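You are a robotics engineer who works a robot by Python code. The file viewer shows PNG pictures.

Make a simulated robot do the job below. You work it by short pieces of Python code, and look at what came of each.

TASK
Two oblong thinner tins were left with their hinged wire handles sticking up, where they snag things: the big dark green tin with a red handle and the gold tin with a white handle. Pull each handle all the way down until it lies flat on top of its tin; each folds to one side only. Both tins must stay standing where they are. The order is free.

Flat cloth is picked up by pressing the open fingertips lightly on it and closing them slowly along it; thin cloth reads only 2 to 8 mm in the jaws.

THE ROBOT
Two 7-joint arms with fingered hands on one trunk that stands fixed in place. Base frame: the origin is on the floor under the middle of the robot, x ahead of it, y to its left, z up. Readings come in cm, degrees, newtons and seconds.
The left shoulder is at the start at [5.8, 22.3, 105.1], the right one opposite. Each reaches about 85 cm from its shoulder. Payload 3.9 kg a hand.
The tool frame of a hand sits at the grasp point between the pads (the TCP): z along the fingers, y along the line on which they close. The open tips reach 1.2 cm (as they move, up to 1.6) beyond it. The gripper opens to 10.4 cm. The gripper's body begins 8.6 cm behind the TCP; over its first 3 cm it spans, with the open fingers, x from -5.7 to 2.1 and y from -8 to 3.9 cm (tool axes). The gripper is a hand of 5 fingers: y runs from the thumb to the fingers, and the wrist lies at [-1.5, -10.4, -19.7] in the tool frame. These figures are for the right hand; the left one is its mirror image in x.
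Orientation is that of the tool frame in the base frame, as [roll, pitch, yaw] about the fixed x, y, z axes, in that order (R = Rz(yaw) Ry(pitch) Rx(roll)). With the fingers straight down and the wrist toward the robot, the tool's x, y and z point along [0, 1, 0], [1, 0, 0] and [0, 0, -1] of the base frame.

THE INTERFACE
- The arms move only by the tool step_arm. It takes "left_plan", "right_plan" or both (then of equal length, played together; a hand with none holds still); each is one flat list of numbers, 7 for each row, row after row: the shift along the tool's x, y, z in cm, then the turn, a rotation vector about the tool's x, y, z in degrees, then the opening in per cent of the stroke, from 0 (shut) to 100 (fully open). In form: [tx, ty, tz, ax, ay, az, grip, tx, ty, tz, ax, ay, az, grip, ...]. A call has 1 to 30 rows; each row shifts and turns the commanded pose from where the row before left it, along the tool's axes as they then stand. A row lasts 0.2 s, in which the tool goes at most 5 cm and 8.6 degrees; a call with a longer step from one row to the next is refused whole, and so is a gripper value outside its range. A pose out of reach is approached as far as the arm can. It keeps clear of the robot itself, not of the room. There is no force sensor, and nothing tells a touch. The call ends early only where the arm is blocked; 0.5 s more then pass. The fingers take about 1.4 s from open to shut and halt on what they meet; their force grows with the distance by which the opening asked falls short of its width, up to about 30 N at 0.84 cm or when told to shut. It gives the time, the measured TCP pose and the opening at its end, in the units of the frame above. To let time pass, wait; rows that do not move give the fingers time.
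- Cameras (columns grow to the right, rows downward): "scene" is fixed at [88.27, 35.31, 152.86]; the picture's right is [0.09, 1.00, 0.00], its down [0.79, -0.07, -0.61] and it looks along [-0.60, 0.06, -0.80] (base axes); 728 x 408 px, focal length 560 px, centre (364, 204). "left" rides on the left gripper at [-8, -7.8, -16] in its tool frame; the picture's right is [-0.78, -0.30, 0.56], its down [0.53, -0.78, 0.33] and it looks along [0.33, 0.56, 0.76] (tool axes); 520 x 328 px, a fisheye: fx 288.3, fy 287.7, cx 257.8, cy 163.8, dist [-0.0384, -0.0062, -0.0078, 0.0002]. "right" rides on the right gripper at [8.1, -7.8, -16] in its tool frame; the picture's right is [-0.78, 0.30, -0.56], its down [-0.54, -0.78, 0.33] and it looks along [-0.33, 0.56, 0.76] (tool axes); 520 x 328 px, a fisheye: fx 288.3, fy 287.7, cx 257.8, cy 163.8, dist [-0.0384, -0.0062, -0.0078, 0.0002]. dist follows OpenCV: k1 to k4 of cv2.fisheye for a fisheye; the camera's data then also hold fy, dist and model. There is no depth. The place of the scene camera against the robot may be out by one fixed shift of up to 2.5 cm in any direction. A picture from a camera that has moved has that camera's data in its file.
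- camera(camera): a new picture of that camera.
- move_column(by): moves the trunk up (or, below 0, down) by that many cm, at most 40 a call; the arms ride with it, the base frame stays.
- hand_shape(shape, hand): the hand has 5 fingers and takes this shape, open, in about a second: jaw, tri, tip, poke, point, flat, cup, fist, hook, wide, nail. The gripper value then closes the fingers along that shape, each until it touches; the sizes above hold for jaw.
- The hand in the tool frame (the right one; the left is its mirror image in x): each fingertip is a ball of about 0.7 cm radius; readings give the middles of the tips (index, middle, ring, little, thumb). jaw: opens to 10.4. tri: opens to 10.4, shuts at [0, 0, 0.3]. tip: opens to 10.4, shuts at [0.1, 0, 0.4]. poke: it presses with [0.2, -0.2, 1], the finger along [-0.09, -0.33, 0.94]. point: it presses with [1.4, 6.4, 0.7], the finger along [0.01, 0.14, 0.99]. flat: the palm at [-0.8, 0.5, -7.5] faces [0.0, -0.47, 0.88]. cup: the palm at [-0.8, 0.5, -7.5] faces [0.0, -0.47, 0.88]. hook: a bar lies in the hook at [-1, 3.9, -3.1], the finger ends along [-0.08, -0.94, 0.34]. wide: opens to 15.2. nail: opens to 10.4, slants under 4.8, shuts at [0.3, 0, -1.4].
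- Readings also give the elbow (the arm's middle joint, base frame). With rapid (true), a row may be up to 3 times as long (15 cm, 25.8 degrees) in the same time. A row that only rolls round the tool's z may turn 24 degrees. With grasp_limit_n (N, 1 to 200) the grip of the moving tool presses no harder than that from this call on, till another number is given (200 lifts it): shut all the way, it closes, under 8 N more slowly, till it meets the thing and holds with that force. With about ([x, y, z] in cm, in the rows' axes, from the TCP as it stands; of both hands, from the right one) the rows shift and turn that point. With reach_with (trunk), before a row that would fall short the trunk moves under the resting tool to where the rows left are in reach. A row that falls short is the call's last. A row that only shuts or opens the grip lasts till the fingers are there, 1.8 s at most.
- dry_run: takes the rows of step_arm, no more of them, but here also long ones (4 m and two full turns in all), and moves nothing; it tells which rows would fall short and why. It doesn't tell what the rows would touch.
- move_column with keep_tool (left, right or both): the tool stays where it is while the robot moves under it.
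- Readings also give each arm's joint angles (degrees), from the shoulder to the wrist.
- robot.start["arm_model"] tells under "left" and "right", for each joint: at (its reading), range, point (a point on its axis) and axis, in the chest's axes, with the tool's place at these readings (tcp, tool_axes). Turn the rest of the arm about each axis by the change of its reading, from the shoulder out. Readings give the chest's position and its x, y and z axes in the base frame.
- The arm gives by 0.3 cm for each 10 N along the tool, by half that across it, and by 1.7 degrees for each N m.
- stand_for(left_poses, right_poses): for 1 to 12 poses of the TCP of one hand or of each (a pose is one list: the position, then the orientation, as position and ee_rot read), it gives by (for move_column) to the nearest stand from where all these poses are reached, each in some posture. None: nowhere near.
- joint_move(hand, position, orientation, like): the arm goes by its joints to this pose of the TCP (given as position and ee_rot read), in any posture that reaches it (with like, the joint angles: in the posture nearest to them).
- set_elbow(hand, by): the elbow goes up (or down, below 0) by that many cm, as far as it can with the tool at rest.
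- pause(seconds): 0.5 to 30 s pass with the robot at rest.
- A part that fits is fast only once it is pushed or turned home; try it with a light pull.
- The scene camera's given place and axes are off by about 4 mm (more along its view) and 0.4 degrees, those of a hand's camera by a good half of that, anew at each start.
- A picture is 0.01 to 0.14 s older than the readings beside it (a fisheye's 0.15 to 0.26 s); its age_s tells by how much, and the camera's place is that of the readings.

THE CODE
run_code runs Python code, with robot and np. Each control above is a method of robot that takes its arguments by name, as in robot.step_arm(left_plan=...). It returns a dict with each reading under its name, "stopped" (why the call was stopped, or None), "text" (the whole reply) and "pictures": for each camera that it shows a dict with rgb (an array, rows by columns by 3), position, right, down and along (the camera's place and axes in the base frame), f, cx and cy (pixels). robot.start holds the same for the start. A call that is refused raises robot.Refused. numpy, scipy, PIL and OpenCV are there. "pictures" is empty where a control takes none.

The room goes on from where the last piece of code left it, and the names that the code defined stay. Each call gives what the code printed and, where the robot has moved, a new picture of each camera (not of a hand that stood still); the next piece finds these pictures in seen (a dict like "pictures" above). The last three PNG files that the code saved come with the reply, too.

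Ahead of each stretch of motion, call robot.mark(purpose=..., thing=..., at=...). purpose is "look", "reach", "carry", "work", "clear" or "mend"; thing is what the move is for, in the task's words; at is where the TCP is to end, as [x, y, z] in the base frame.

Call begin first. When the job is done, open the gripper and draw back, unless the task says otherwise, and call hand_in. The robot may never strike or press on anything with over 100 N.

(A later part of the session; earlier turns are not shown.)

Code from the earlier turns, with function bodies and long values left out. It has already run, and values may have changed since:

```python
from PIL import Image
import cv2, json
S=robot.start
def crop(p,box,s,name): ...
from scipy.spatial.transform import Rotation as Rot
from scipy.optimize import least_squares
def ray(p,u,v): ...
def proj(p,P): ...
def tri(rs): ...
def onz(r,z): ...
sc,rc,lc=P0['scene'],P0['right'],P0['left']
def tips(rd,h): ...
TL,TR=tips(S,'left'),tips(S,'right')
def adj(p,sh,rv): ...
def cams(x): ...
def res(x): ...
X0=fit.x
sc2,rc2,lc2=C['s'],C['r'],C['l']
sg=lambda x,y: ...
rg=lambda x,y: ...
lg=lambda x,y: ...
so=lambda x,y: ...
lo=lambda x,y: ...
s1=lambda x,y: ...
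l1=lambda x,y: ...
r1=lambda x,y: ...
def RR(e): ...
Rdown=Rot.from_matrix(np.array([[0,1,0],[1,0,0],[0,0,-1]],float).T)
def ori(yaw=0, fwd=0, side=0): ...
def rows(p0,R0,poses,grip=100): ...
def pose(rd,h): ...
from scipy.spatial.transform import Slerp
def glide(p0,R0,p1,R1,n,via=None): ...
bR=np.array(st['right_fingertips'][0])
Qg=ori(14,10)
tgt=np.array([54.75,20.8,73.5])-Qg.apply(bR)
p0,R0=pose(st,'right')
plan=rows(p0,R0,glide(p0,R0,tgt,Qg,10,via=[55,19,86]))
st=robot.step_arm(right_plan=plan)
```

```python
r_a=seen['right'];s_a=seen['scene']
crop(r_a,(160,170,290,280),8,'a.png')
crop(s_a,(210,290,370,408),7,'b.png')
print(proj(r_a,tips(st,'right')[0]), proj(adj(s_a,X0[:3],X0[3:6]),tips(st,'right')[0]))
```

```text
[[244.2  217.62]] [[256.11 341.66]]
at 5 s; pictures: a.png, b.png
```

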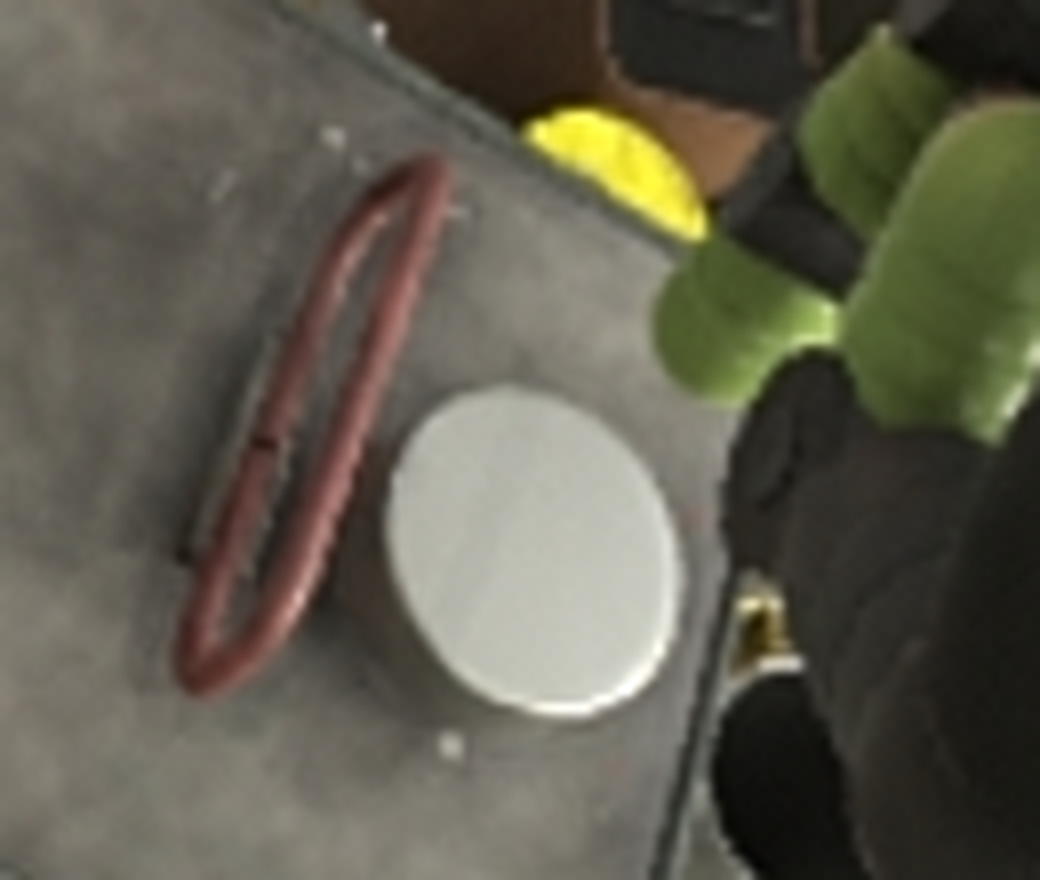

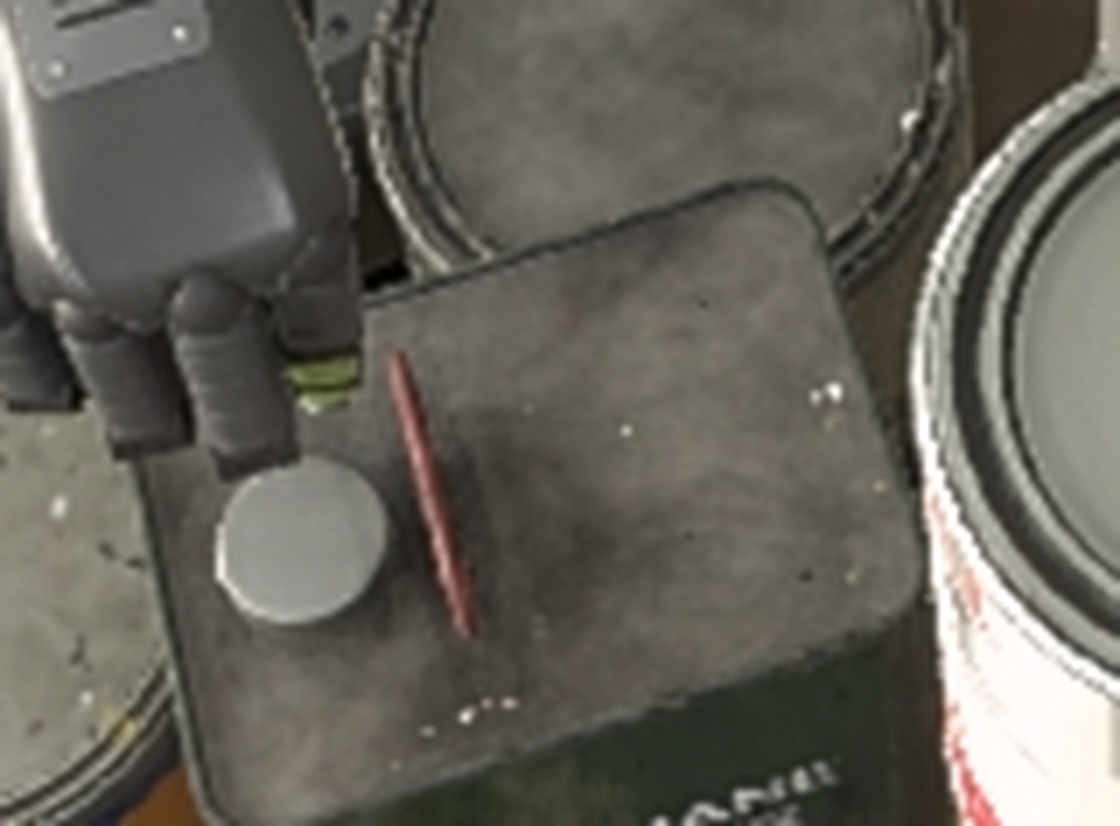

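```python
def Mcam(p): return np.c_[p['right'],p['down'],p['along']]
def adjh(p,ref,sh,rv):
    T=Mcam(p)@Mcam(ref).T
    return adj(p,T@sh,T@rv)
ra=adjh(r_a,rc,X0[6:9],X0[9:12])
for nm,P in[('cap',[55.18,19.33,67.48]),('dot',[52.75,26.5,66.22]),('splat',[52.17,31.2,66.07])]:
    u=proj(ra,P)[0];print(nm,u,(u+.5-[160,170])*8,(proj(r_a,P)[0]+.5-[160,170])*8)
def loop(x,n=200):
    cx,cy,cz,yaw,ang,W,H,r=x
    a=np.array([np.cos(np.radians(yaw)),np.sin(np.radians(yaw)),0]);nn=np.array([-a[1],a[0],0])
    up=np.cos(np.radians(ang))*np.array([0,0,1.])+np.sin(np.radians(ang))*nn
    P=[]
    for (ux,uy,t0) in[(W/2-r,H-r,0),(-W/2+r,H-r,90),(-W/2+r,r,180),(W/2-r,r,270)]:
        for t in np.radians(np.linspace(t0,t0+90,12)):P.append((ux+r*np.cos(t),uy+r*np.sin(t)))
    P=np.array(P+[P[0]]);Q=[]
    for i in range(len(P)-1):
        m=max(1,int(np.linalg.norm(P[i+1]-P[i])/.03))
        Q+=list(np.linspace(P[i],P[i+1],m,endpoint=False))
    Q=np.array(Q)
    return np.array([cx,cy,cz])+Q[:,:1]*a+Q[:,1:]*up
def cp(pts,o,s,off=-.5): return np.array(pts)/s+o+off
oa=cp([(430,175),(425,230),(395,320),(360,420),(325,520),(292,605),(250,660),(205,678),(192,640),(215,570),(262,450),(310,340),(345,245),(385,195)],[160,170],8)
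ol=cp([(402,250),(450,285),(520,340),(590,395),(610,425),(600,447),(560,418),(490,368),(425,315),(402,280)],[385,80],9)
os_=cp([(398,360),(415,435),(435,520),(466,628)],[210,290],7,0)
or_=cp([(531,355),(505,440),(480,530),(456,640)],[0,140],7)
def dist2(p,uv,L):
    q=proj(p,L);return np.min(np.linalg.norm(q[None]-uv[:,None],axis=2),axis=1)
def rl(x):
    L=loop(x);return np.r_[dist2(ra,oa,L),dist2(lc2,ol,L),dist2(sc2,os_,L),dist2(rc2,or_,L)]
f=least_squares(rl,[54.4,22.3,66.5,14,0,7,2.8,1.1],diff_step=None,x_scale=[1,1,1,5,5,1,1,1]);print(f.x,f.fun)
hg=f.x
def overlay(p,box,s,Ls,name):
    im=np.array(Image.fromarray(p['rgb']).crop(box).resize(((box[2]-box[0])*s,(box[3]-box[1])*s),Image.LANCZOS))
    off=.5 if p.get('model')=='fisheye' else 0
    for L,c in Ls:
        for u in (proj(p,L)+off-box[:2])*s: cv2.circle(im,(int(u[0]),int(u[1])),1,c,-1)
    Image.fromarray(im).save(name)
fl=hg.copy();fl[4]=90
overlay(ra,(60,120,290,320),5,[(loop(hg),(0,255,255)),(loop(fl),(255,255,0))],'a.png')
```

```text
cap [224.49 238.85] [519.96 554.77] [499.68 571.  ]
dot [142.57 207.05] [-135.46  300.4 ] [-157.46  316.43]
splat [ 99.82 173.32] [-477.43   30.53] [-499.45   46.02]
[54.5  22.23 66.64 14.19 -2.5   6.29  2.43  0.99] [0.06 0.12 0.43 0.54 0.62 0.69 0.51 0.26 0.21 0.09 0.32 1.02 0.13 0.25 0.26 1.53 1.63 1.41 0.84 0.61 0.45 0.96 0.78 0.33 1.02 0.08 0.38 0.17 0.18
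 0.12 0.16 0.3 ]
at 5 s; pictures: a.png
```

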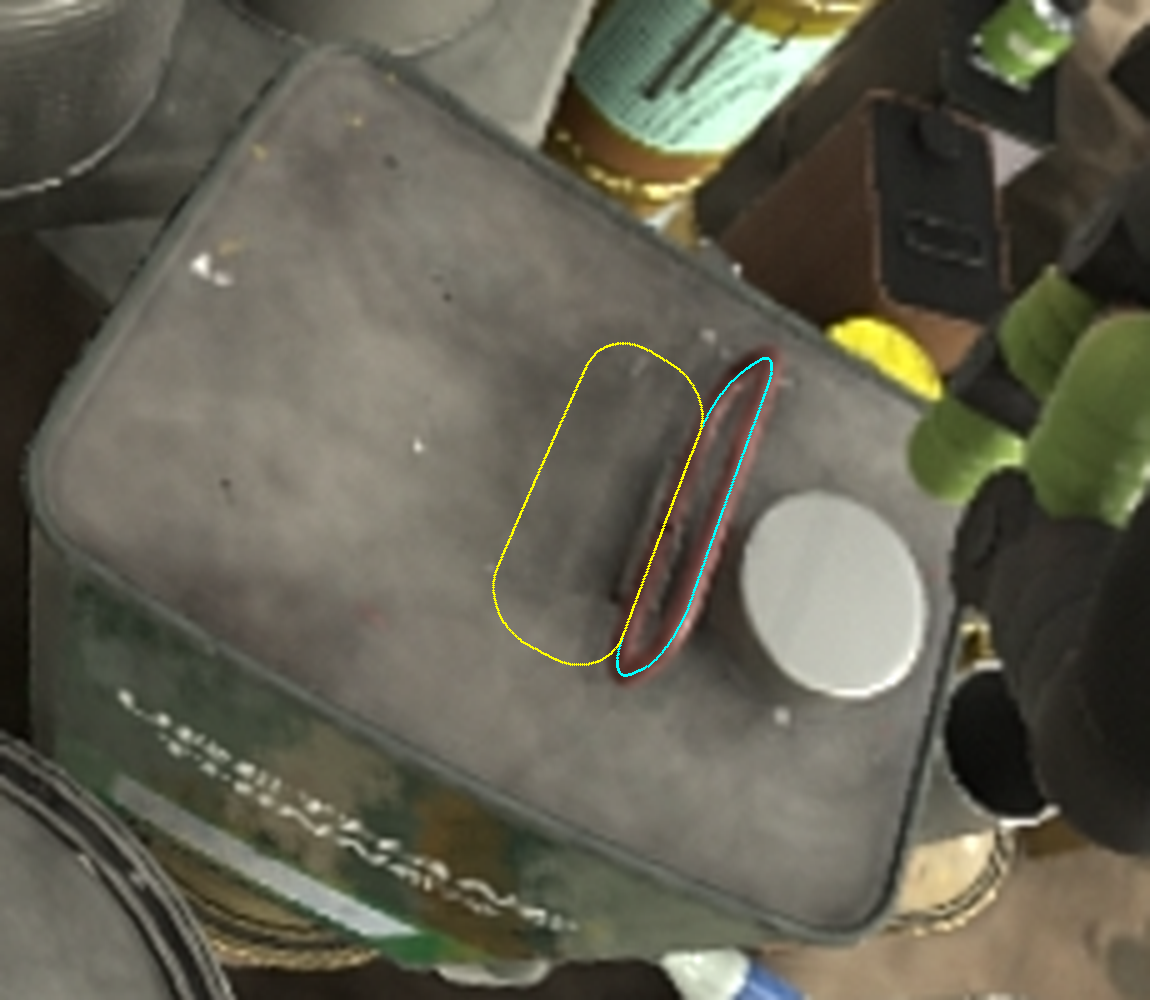

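```python
def sph(p,c,r=.7):
    d=c-p['position'];d/=np.linalg.norm(d);a=np.cross(d,[0,0,1.]);a/=np.linalg.norm(a);b=np.cross(d,a)
    t=np.linspace(0,2*np.pi,60)[:,None];return c+r*(np.cos(t)*a+np.sin(t)*b)
overlay(rc2,(200,110,330,320),5,[(sph(rc2,c),(255,0,0)) for c in TR]+[(sph(rc,c),(0,0,255)) for c in TR],'a.png')
T=tips(st,'right')
overlay(ra,(220,160,320,260),9,[(sph(ra,c),(255,0,0)) for c in T[[0,4]]]+[(sph(r_a,c),(0,0,255)) for c in T[[0,4]]],'b.png')
overlay(lc2,(190,110,320,320),5,[(sph(lc2,c),(255,0,0)) for c in TL]+[(sph(lc,c),(0,0,255)) for c in TL],'c.png')
```

```text
at 5 s; pictures: a.png, b.png, c.png
```

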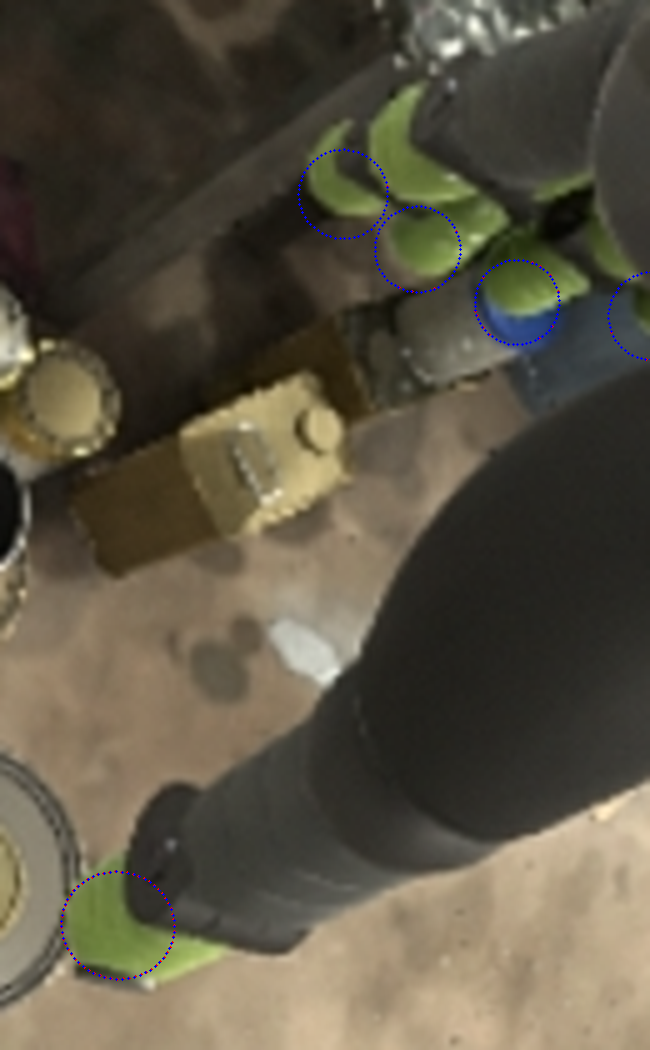

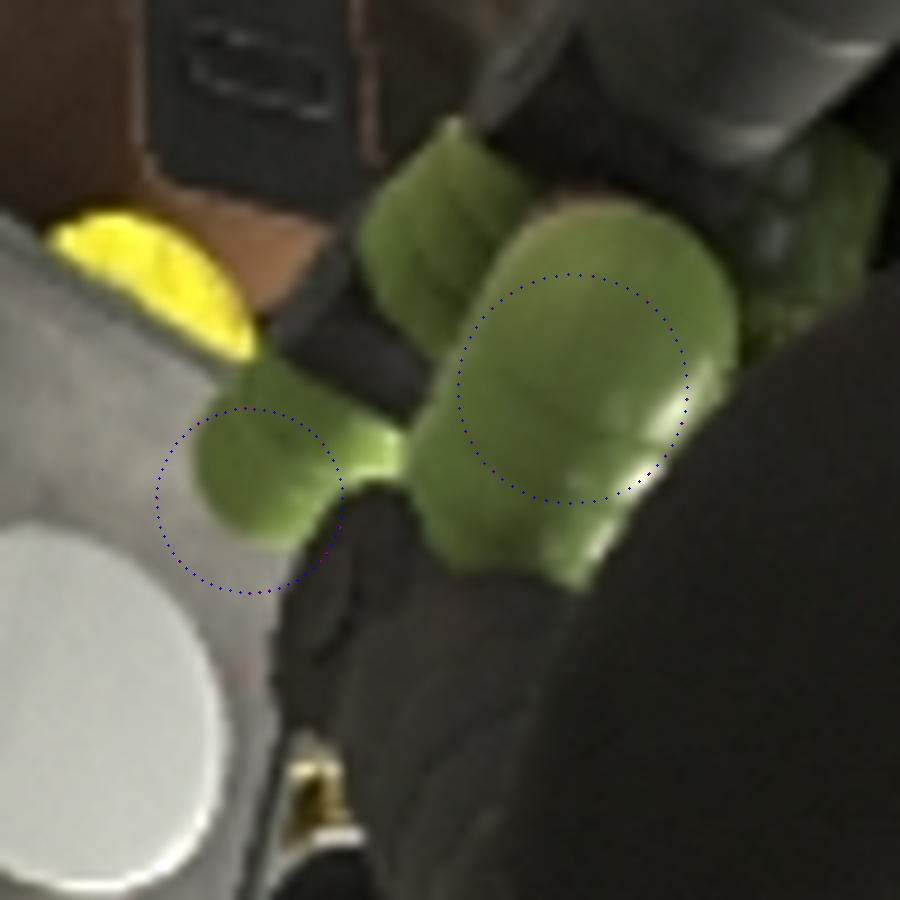

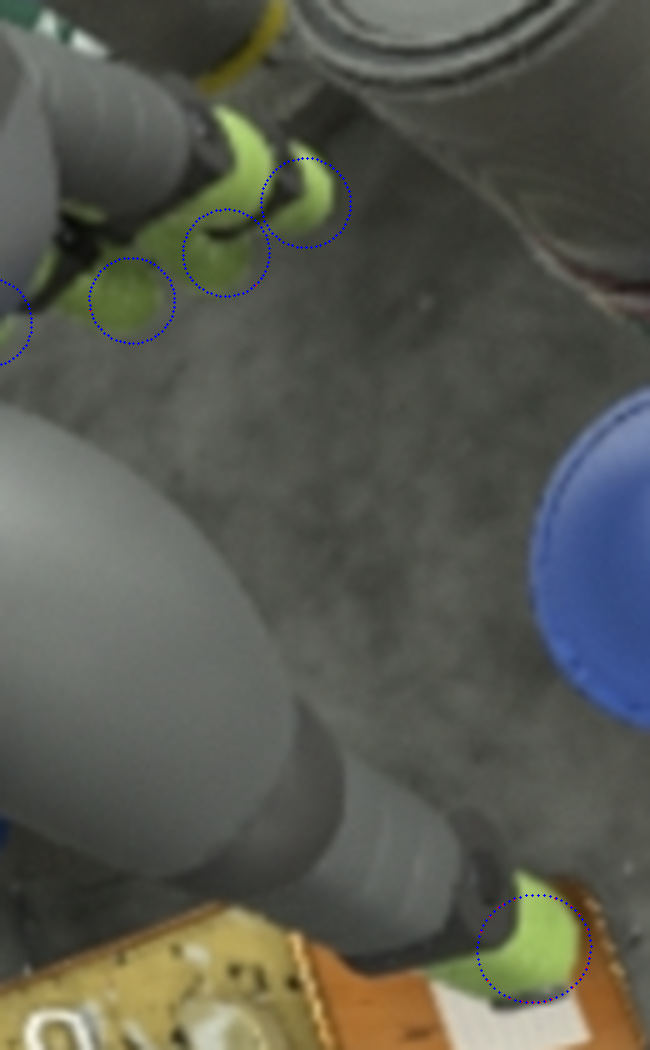

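```python
bR=np.array(st['right_fingertips'][0])
Z=np.array([0,0,1.])
hG=np.array([54.5,22.27,66.55]);nG=np.array([-.245,.97,0]);LG=2.5
def arc(h,n,L,th,rho=.8,dr=0):
    t=np.radians(th);rad=np.sin(t)*n+np.cos(t)*Z;tan=np.cos(t)*n-np.sin(t)*Z
    return h+(L+dr)*rad-rho*tan
B=[hG-1.6*nG+Z*z for z in(6.2,4.8,3.5)]+[hG-1.45*nG+Z*2.6,hG-1.15*nG+Z*2.3]
B+=[arc(hG,nG,LG,t,dr=-.25+.15*t/60) for t in range(0,61,10)]
ps=[(b-Qg.apply(bR),Qg) for b in B]
plan=rows(*pose(st,'right'),ps);print(np.array(B))
r=robot.dry_run(right_plan=plan);print(r['text'])
if 'every row' in r['text']:
    robot.mark(purpose='work',thing='red handle of the dark green tin',at=[float(v) for v in ps[-1][0]])
    st=robot.step_arm(right_plan=plan);print(st['text']);print(B[-1],tips(st,'right')[0])
```

```text
[[54.89 20.72 72.75]
 [54.89 20.72 71.35]
 [54.89 20.72 70.05]
 [54.86 20.86 69.15]
 [54.78 21.15 68.85]
 [54.7  21.49 68.8 ]
 [54.6  21.89 68.93]
 [54.49 22.3  68.98]
 [54.38 22.73 68.96]
 [54.28 23.14 68.86]
 [54.18 23.54 68.69]
 [54.09 23.9  68.44]]
every row is in reach
right fingertips at the last pose, as now bent (base frame): [[54.1, 23.9, 68.4], [53.2, 22.4, 73.3], [53.1, 20.7, 74.1], [53.1, 19.5, 74.7], [53.0, 23.9, 72.7]]
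clock: 7.9
left_position: [40.8, 46.37, 101.83]
left_ee_rot: [-179.9, 0.1, 89.9]
left_gripper_width: 10.37
left_shape: jaw
left_fingertips: [[-0.59, 5.81, 0.35], [1.05, 5.96, 0.39], [2.77, 5.96, -0.03], [4.28, 5.75, -1.94], [0.0, -5.92, 0.22]]
left_joint angles: [23.1, 82.9, 25.9, 111.2, 84.7, -94.6, 18.0]
left_elbow: [8.04, 54.89, 102.26]
right_position: [54.15, 23.6, 68.85]
right_ee_rot: [169.7, 0.2, 104.4]
right_gripper_width: 0.01
right_shape: poke
right_fingertips: [[0.32, -0.01, 0.31], [-0.92, -0.38, -4.73], [-2.47, -0.66, -5.62], [-3.71, -0.87, -6.17], [0.62, -0.36, -4.09]]
right_joint angles: [77.1, -18.0, -98.2, 58.2, -156.0, 63.9, -98.0]
right_elbow: [33.98, -10.21, 93.14]
right joints allow a turn about the tool's z of: [10.0, -50.0]
trunk travel left (down, up): [-17.5, 21.6]
chest position: [1.94, 0.46, 105.74]
chest axes: [[0.986, -0.0005, -0.1669], [0.0, 1.0, -0.0032], [0.1669, 0.0031, 0.986]]
[54.09 23.9  68.44] [54.11 23.92 68.54]
at 8 s; pictures: scene, right
```

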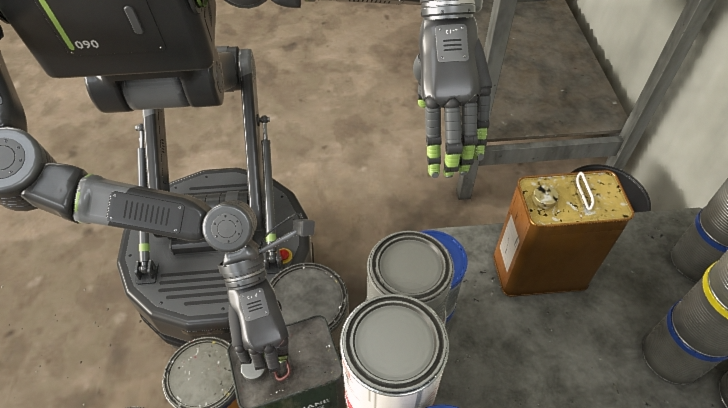

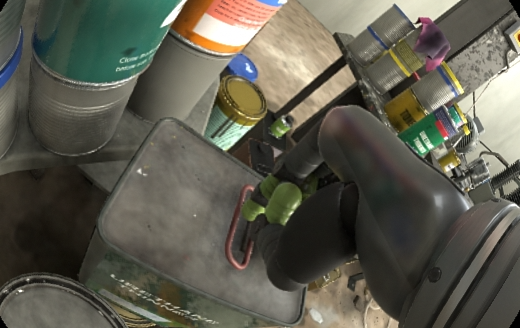

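```python
r_b=seen['right'];s_b=adj(seen['scene'],X0[:3],X0[3:6]);rb=adjh(r_b,rc,X0[6:9],X0[9:12])
def wa(h,a): q=h.copy();q[4]=a;return loop(q)[::4]
overlay(rb,(195,170,305,280),9,[(wa(hg,50),(0,255,255)),(wa(hg,60),(255,255,0)),(wa(hg,90),(0,0,255))],'a.png')
overlay(s_b,(210,290,370,408),7,[(wa(hg,60),(255,255,0))],'b.png')
crop(rb,(195,170,305,280),9,'c.png')
```

```text
at 8 s; pictures: a.png, b.png, c.png
```

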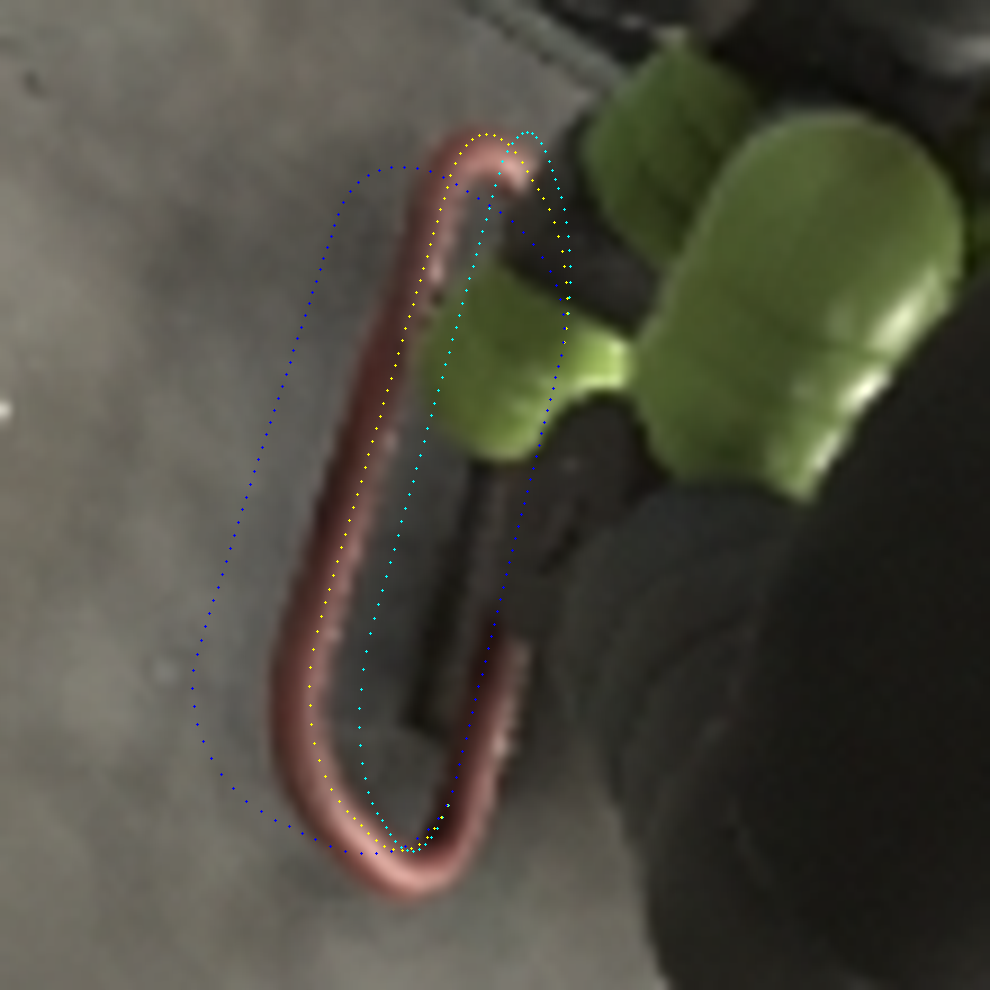

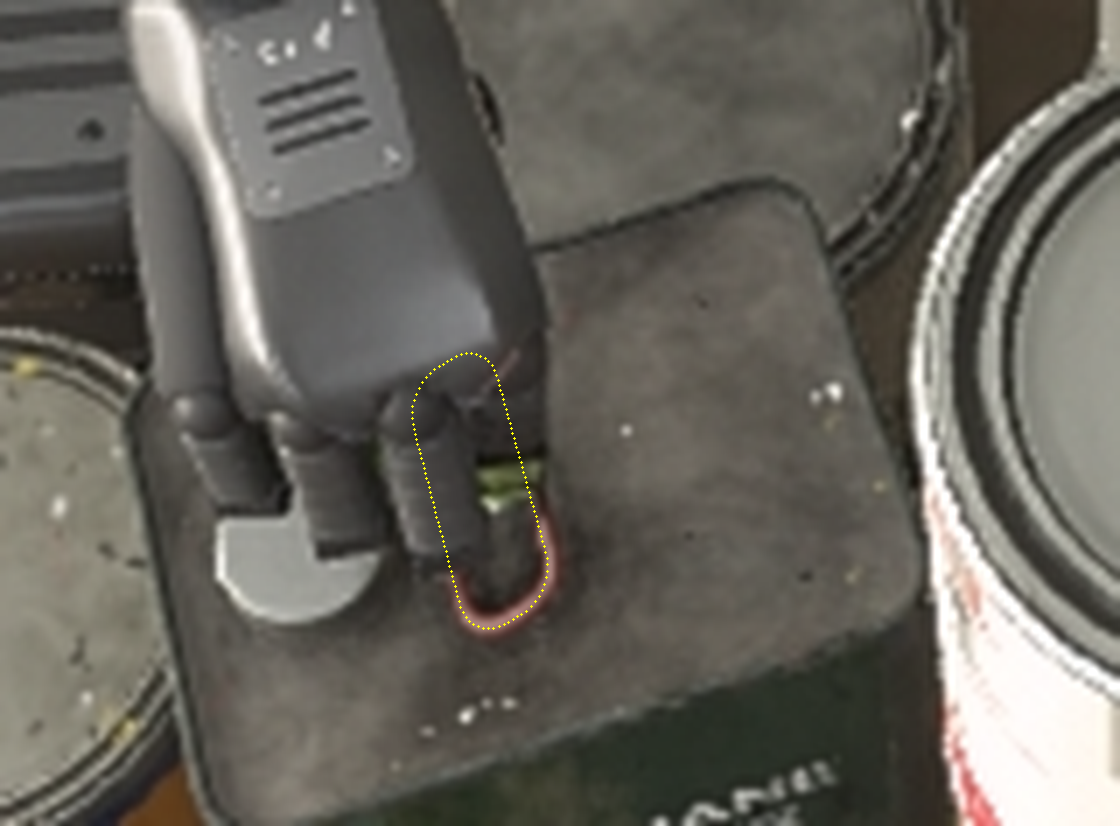

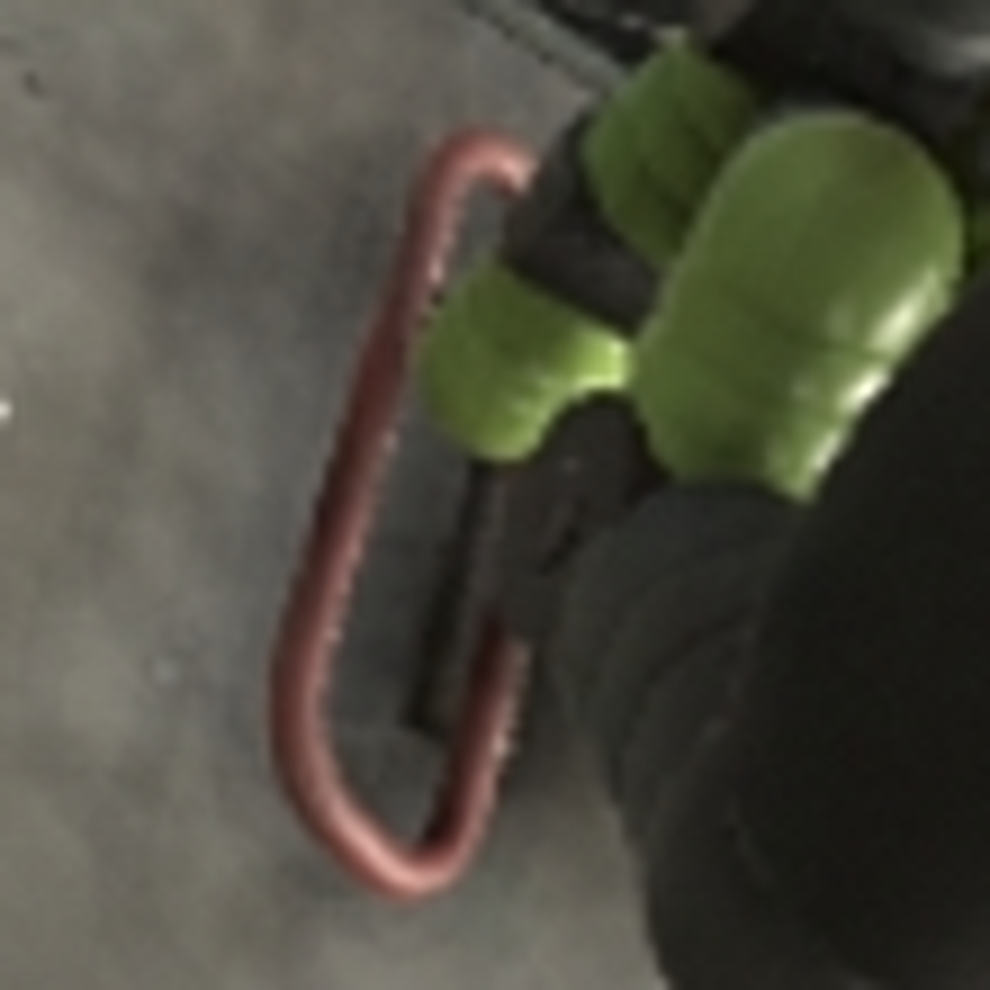

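```python
ob=cp([(520,175),(480,152),(440,195),(410,290),(370,410),(330,540),(300,660),(300,750),(345,830),(405,878),(450,850),(480,770),(503,660)],[195,170],9)
osb=cp([(545,520),(551,565),(530,605),(490,630),(467,612),(462,585)],[210,290],7,0)
marks={'dot':[('s',(210+627/7,290+430/7)),('r',(311/7-.5,140+467/7-.5)),('l',(385+408/9-.5,80+547/9-.5)),('a',(60+419/5-.5,120+446/5-.5)),('b',(195+1/9-.5,170+410/9-.5))],
'cap':[('s',(210+302/7,290+540/7)),('r',(616/7-.5,140+546/7-.5)),('l',(385+584/9-.5,80+259/9-.5)),('a',(160+533/8-.5,170+549/8-.5))],
'splat':[('s',(210+834/7,290+391/7)),('r',(148/7-.5,140+370/7-.5)),('l',(385+250/9-.5,80+692/9-.5)),('a',(60+203/5-.5,120+266/5-.5))],
'speck':[('s',(210+467/7,290+714/7)),('r',(568/7-.5,140+330/7-.5)),('a',(160+457/8-.5,170+212/8-.5))],
'blk':[('s',(210+690/7,290+536/7)),('a',(60+447/5-.5,120+296/5-.5)),('b',(195+32/9-.5,170+82/9-.5))]}
del marks['speck']
def res2(y):
    x=y[:18];C=cams(x);C['a']=adjh(r_a,rc,x[6:9]+y[27:30],x[9:12]);C['b']=adjh(r_b,rc,x[6:9]+y[30:33],x[9:12])
    r=[res(x),y[27:33]/.07]
    for k,o in marks.items():
        X,_=tri([ray(C[c],*uv) for c,uv in o])
        for c,uv in o:r.append((proj(C[c],X)[0]-uv)/.5)
    h=y[18:26];L=loop(h);h2=h.copy();h2[4]=y[26];L2=loop(h2)
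    r+=[v/.5 for v in(dist2(C['a'],oa,L),dist2(C['l'],ol,L),dist2(C['s'],os_,L),dist2(C['r'],or_,L),dist2(C['b'],ob,L2),dist2(C['s'],osb,L2))]
    res2.C=C
    return np.concatenate(r)
f2=least_squares(res2,np.r_[X0,hg,62,np.zeros(6)],max_nfev=40);y=f2.x;print(y[:18],y[18:27],y[27:],np.sqrt(np.mean(f2.fun**2)))
res2(y)
for k,o in marks.items():print(k,*tri([ray(res2.C[c],*uv) for c,uv in o]))
h2=y[18:26].copy();h2[4]=y[26];print('ball-bar',np.min(np.linalg.norm(loop(h2)-tips(st,'right')[0],axis=1)))
```

```text
[ 0.6  -1.55 -0.79 -0.13 -0.21  0.32 -0.11  0.15 -0.26  0.01  0.3   0.02  0.01 -0.03  0.22 -0.05 -0.05  0.05] [54.43 22.27 66.68 14.13 -2.31  6.23  2.37  0.91 66.34] [-0.05 -0.01  0.02  0.11  0.02 -0.03] 0.6129340549109105
dot [52.69 26.42 66.12] [0.04 0.08 0.08 0.05 0.06]
cap [55.15 19.3  67.55] [0.06 0.01 0.11 0.06]
splat [52.13 31.19 66.1 ] [0.04 0.02 0.04 0.01]
blk [55.26 27.84 66.01] [0.04 0.01 0.03]
ball-bar 1.031233163114067
at 8 s; pictures: none, as the robot has not moved
```

```python
X1=y[:18].copy();hg=y[18:26].copy()
hG=np.array([54.45,22.27,66.6]);LG=2.4
B=[arc(hG,nG,LG,t,rho=.95) for t in(74,82,90)]+[hG+LG*nG+Z*.72,hG+LG*nG+Z*.58]
ps=[(b-Qg.apply(bR),Qg) for b in B]
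plan=rows(*pose(st,'right'),ps);print(np.array(B))
r=robot.dry_run(right_plan=plan);print(r['text'])
if 'every row' in r['text']:
    robot.mark(purpose='work',thing='red handle of the dark green tin',at=[float(v) for v in ps[-1][0]])
    st=robot.step_arm(right_plan=plan);print(st['text']);print(B[-1],tips(st,'right')[0])
```

```text
[[53.95 24.25 68.17]
 [53.9  24.45 67.87]
 [53.86 24.6  67.55]
 [53.86 24.6  67.32]
 [53.86 24.6  67.18]]
every row is in reach
right fingertips at the last pose, as now bent (base frame): [[53.9, 24.6, 67.1], [52.9, 23.1, 71.9], [52.9, 21.4, 72.7], [52.9, 20.2, 73.3], [52.8, 24.6, 71.3]]
clock: 9.2
left_position: [40.88, 46.27, 102.0]
left_ee_rot: [-179.9, 0.1, 89.9]
left_gripper_width: 10.37
left_shape: jaw
left_fingertips: [[-0.59, 5.81, 0.35], [1.05, 5.96, 0.39], [2.77, 5.96, -0.03], [4.28, 5.75, -1.94], [0.0, -5.92, 0.22]]
left_joint angles: [23.1, 82.8, 25.8, 111.2, 84.6, -94.5, 17.9]
left_elbow: [8.0, 54.85, 102.58]
right_position: [54.0, 24.26, 67.97]
right_ee_rot: [169.8, 0.0, 103.9]
right_gripper_width: 0.01
right_shape: poke
right_fingertips: [[0.26, 0.01, 0.33], [-0.92, -0.38, -4.73], [-2.47, -0.66, -5.62], [-3.71, -0.87, -6.17], [0.62, -0.36, -4.09]]
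right_joint angles: [75.9, -20.3, -98.8, 54.3, -156.2, 62.6, -97.8]
right_elbow: [33.03, -8.89, 92.61]
right joints allow a turn about the tool's z of: [0.0, -50.0]
trunk travel left (down, up): [-17.5, 21.6]
chest position: [1.8, 0.25, 105.74]
chest axes: [[0.9862, -0.0005, -0.1655], [0.0, 1.0, -0.0027], [0.1655, 0.0026, 0.9862]]
[53.86 24.6  67.18] [54.   24.53 67.65]
at 9 s; pictures: scene, right
```

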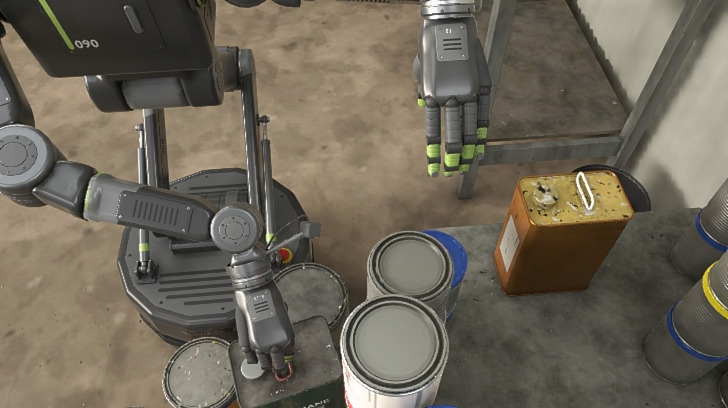

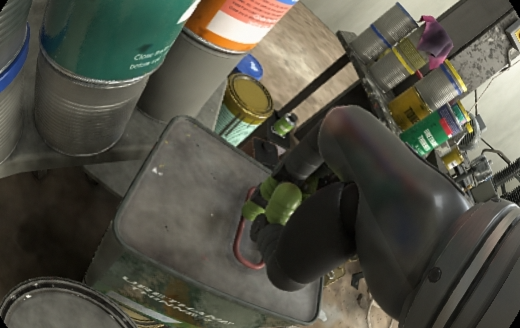

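```python
r_c=seen['right'];s_c=adj(seen['scene'],X1[:3],X1[3:6]);rcc=adjh(r_c,rc,X1[6:9],X1[9:12])
overlay(rcc,(195,170,305,280),9,[(wa(hg,80),(0,255,255)),(wa(hg,90),(255,255,0)),(wa(hg,100),(0,0,255))],'a.png')
overlay(s_c,(250,340,320,400),14,[(wa(hg,90),(255,255,0))],'b.png')
crop(rcc,(195,170,305,280),9,'c.png')
```

```text
at 9 s; pictures: a.png, b.png, c.png
```

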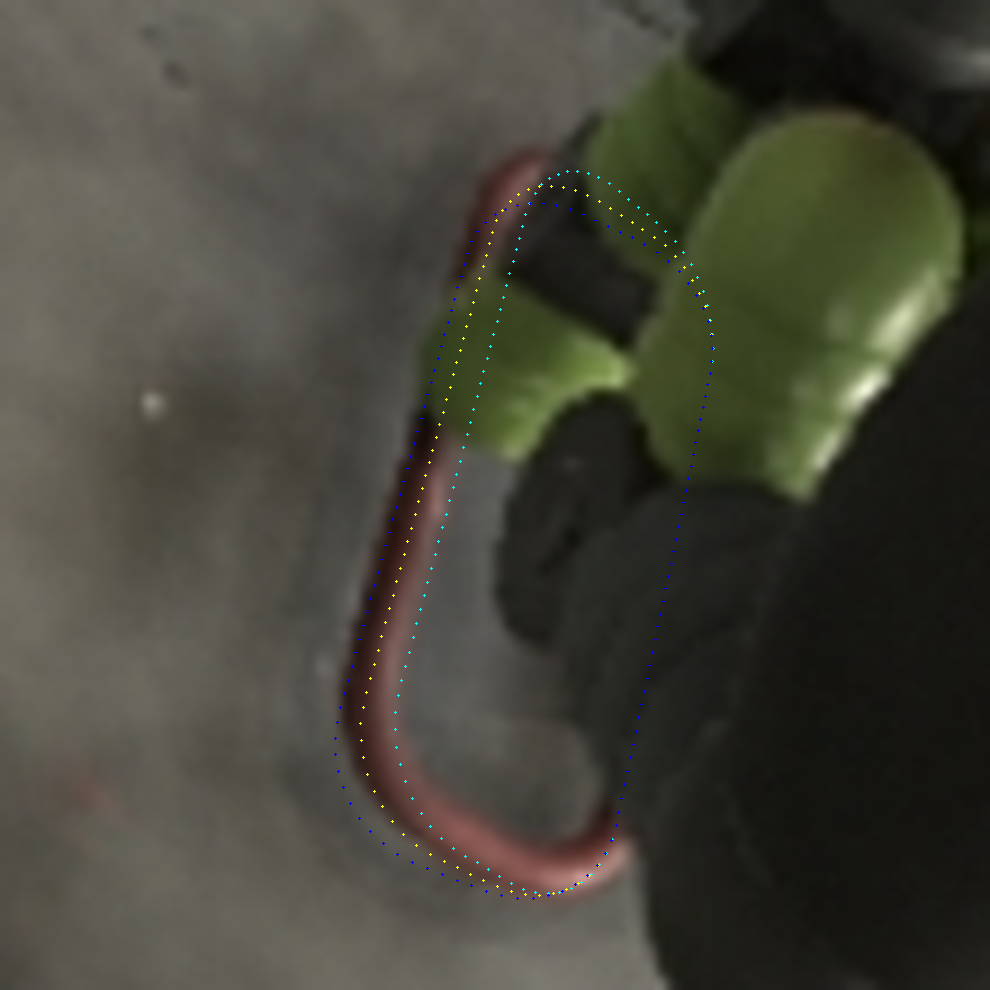

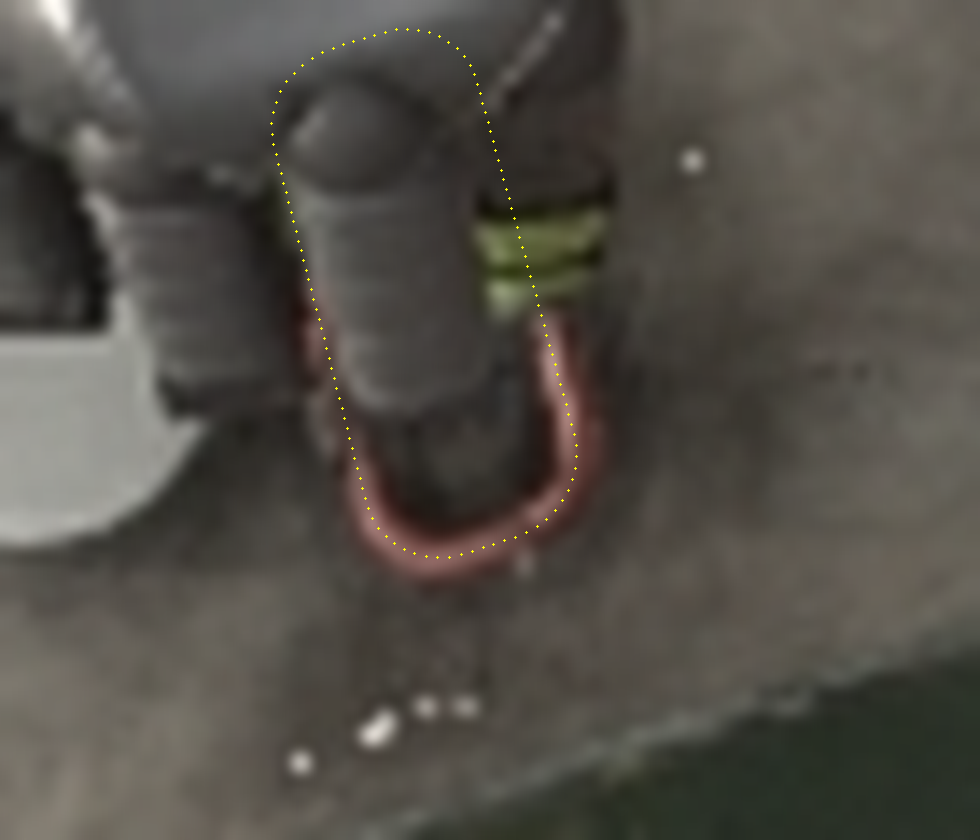

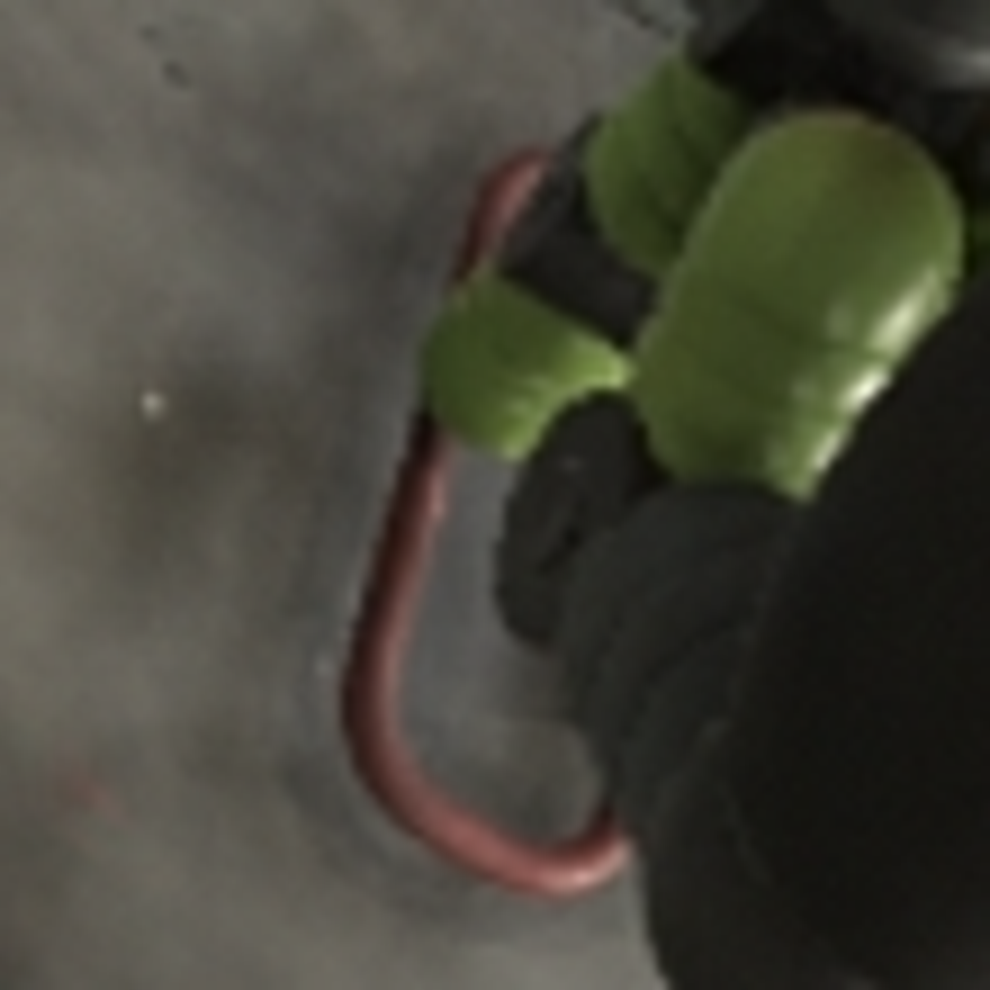

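```python
p0,R0=pose(st,'right')
p1=p0+Z*2.5;end=np.array([50,9,86.])
ps=[(p0+Z*.9,R0),(p1,R0)]+glide(p1,R0,end,ori(8,10),8,via=p1+np.array([-.5,-2,11]))
plan=rows(p0,R0,ps)
r=robot.dry_run(right_plan=plan);print(r['text'])
if 'every row' in r['text']:
    robot.mark(purpose='clear',thing='red handle of the dark green tin',at=[float(v) for v in end])
    st=robot.step_arm(right_plan=plan);print(st['text'])
```

```text
every row is in reach
right fingertips at the last pose, as now bent (base frame): [[50.0, 9.2, 85.1], [48.9, 7.9, 89.9], [48.7, 6.3, 90.8], [48.5, 5.0, 91.3], [48.9, 9.4, 89.4]]
clock: 12.5
left_position: [40.81, 46.37, 101.83]
left_ee_rot: [-179.9, 0.1, 89.9]
left_gripper_width: 10.37
left_shape: jaw
left_fingertips: [[-0.59, 5.81, 0.35], [1.05, 5.96, 0.39], [2.77, 5.96, -0.03], [4.28, 5.75, -1.94], [0.0, -5.92, 0.22]]
left_joint angles: [23.2, 82.8, 26.1, 111.1, 84.8, -94.7, 17.8]
left_elbow: [8.24, 54.82, 102.82]
right_position: [50.07, 8.97, 85.27]
right_ee_rot: [170.4, -0.3, 98.0]
right_gripper_width: 0.01
right_shape: poke
right_fingertips: [[0.16, 0.15, 0.26], [-0.92, -0.38, -4.73], [-2.47, -0.66, -5.62], [-3.71, -0.87, -6.17], [0.62, -0.36, -4.09]]
right_joint angles: [94.0, 8.2, -88.1, 105.5, -141.8, 90.8, -92.2]
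right_elbow: [38.19, -24.98, 101.91]
right joints allow a turn about the tool's z of: [300.0, -60.0]
trunk travel left (down, up): [-17.5, 21.6]
chest position: [1.85, 0.29, 105.57]
chest axes: [[0.9858, -0.0004, -0.1681], [0.0, 1.0, -0.0024], [0.1681, 0.0024, 0.9858]]
at 13 s; pictures: scene, right
```

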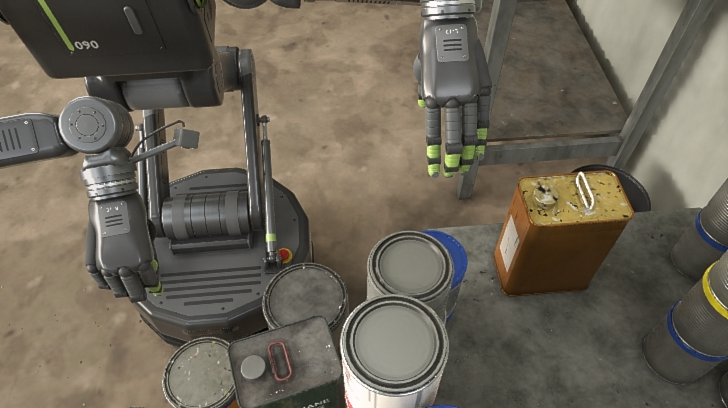

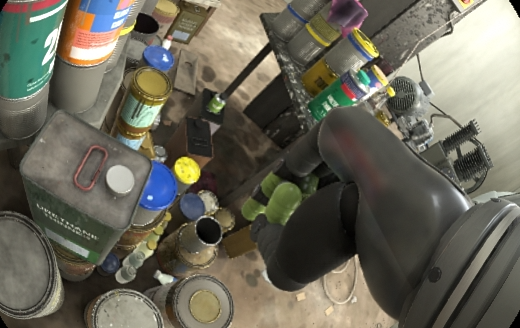

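```python
r_d=adjh(seen['right'],rc,X1[6:9],X1[9:12]);s_d=adj(seen['scene'],X1[:3],X1[3:6])
l_d=adjh(robot.camera(camera='left')['pictures']['left'],lc,X1[12:15],X1[15:18])
overlay(r_d,(55,130,135,210),12,[(wa(hg,80),(0,255,255)),(wa(hg,90),(255,255,0))],'a.png')
overlay(l_d,(410,90,470,150),15,[(wa(hg,80),(0,255,255)),(wa(hg,90),(255,255,0))],'b.png')
crop(s_d,(555,160,625,225),15,'c.png')
```

```text
at 13 s; pictures: a.png, b.png, c.png
```

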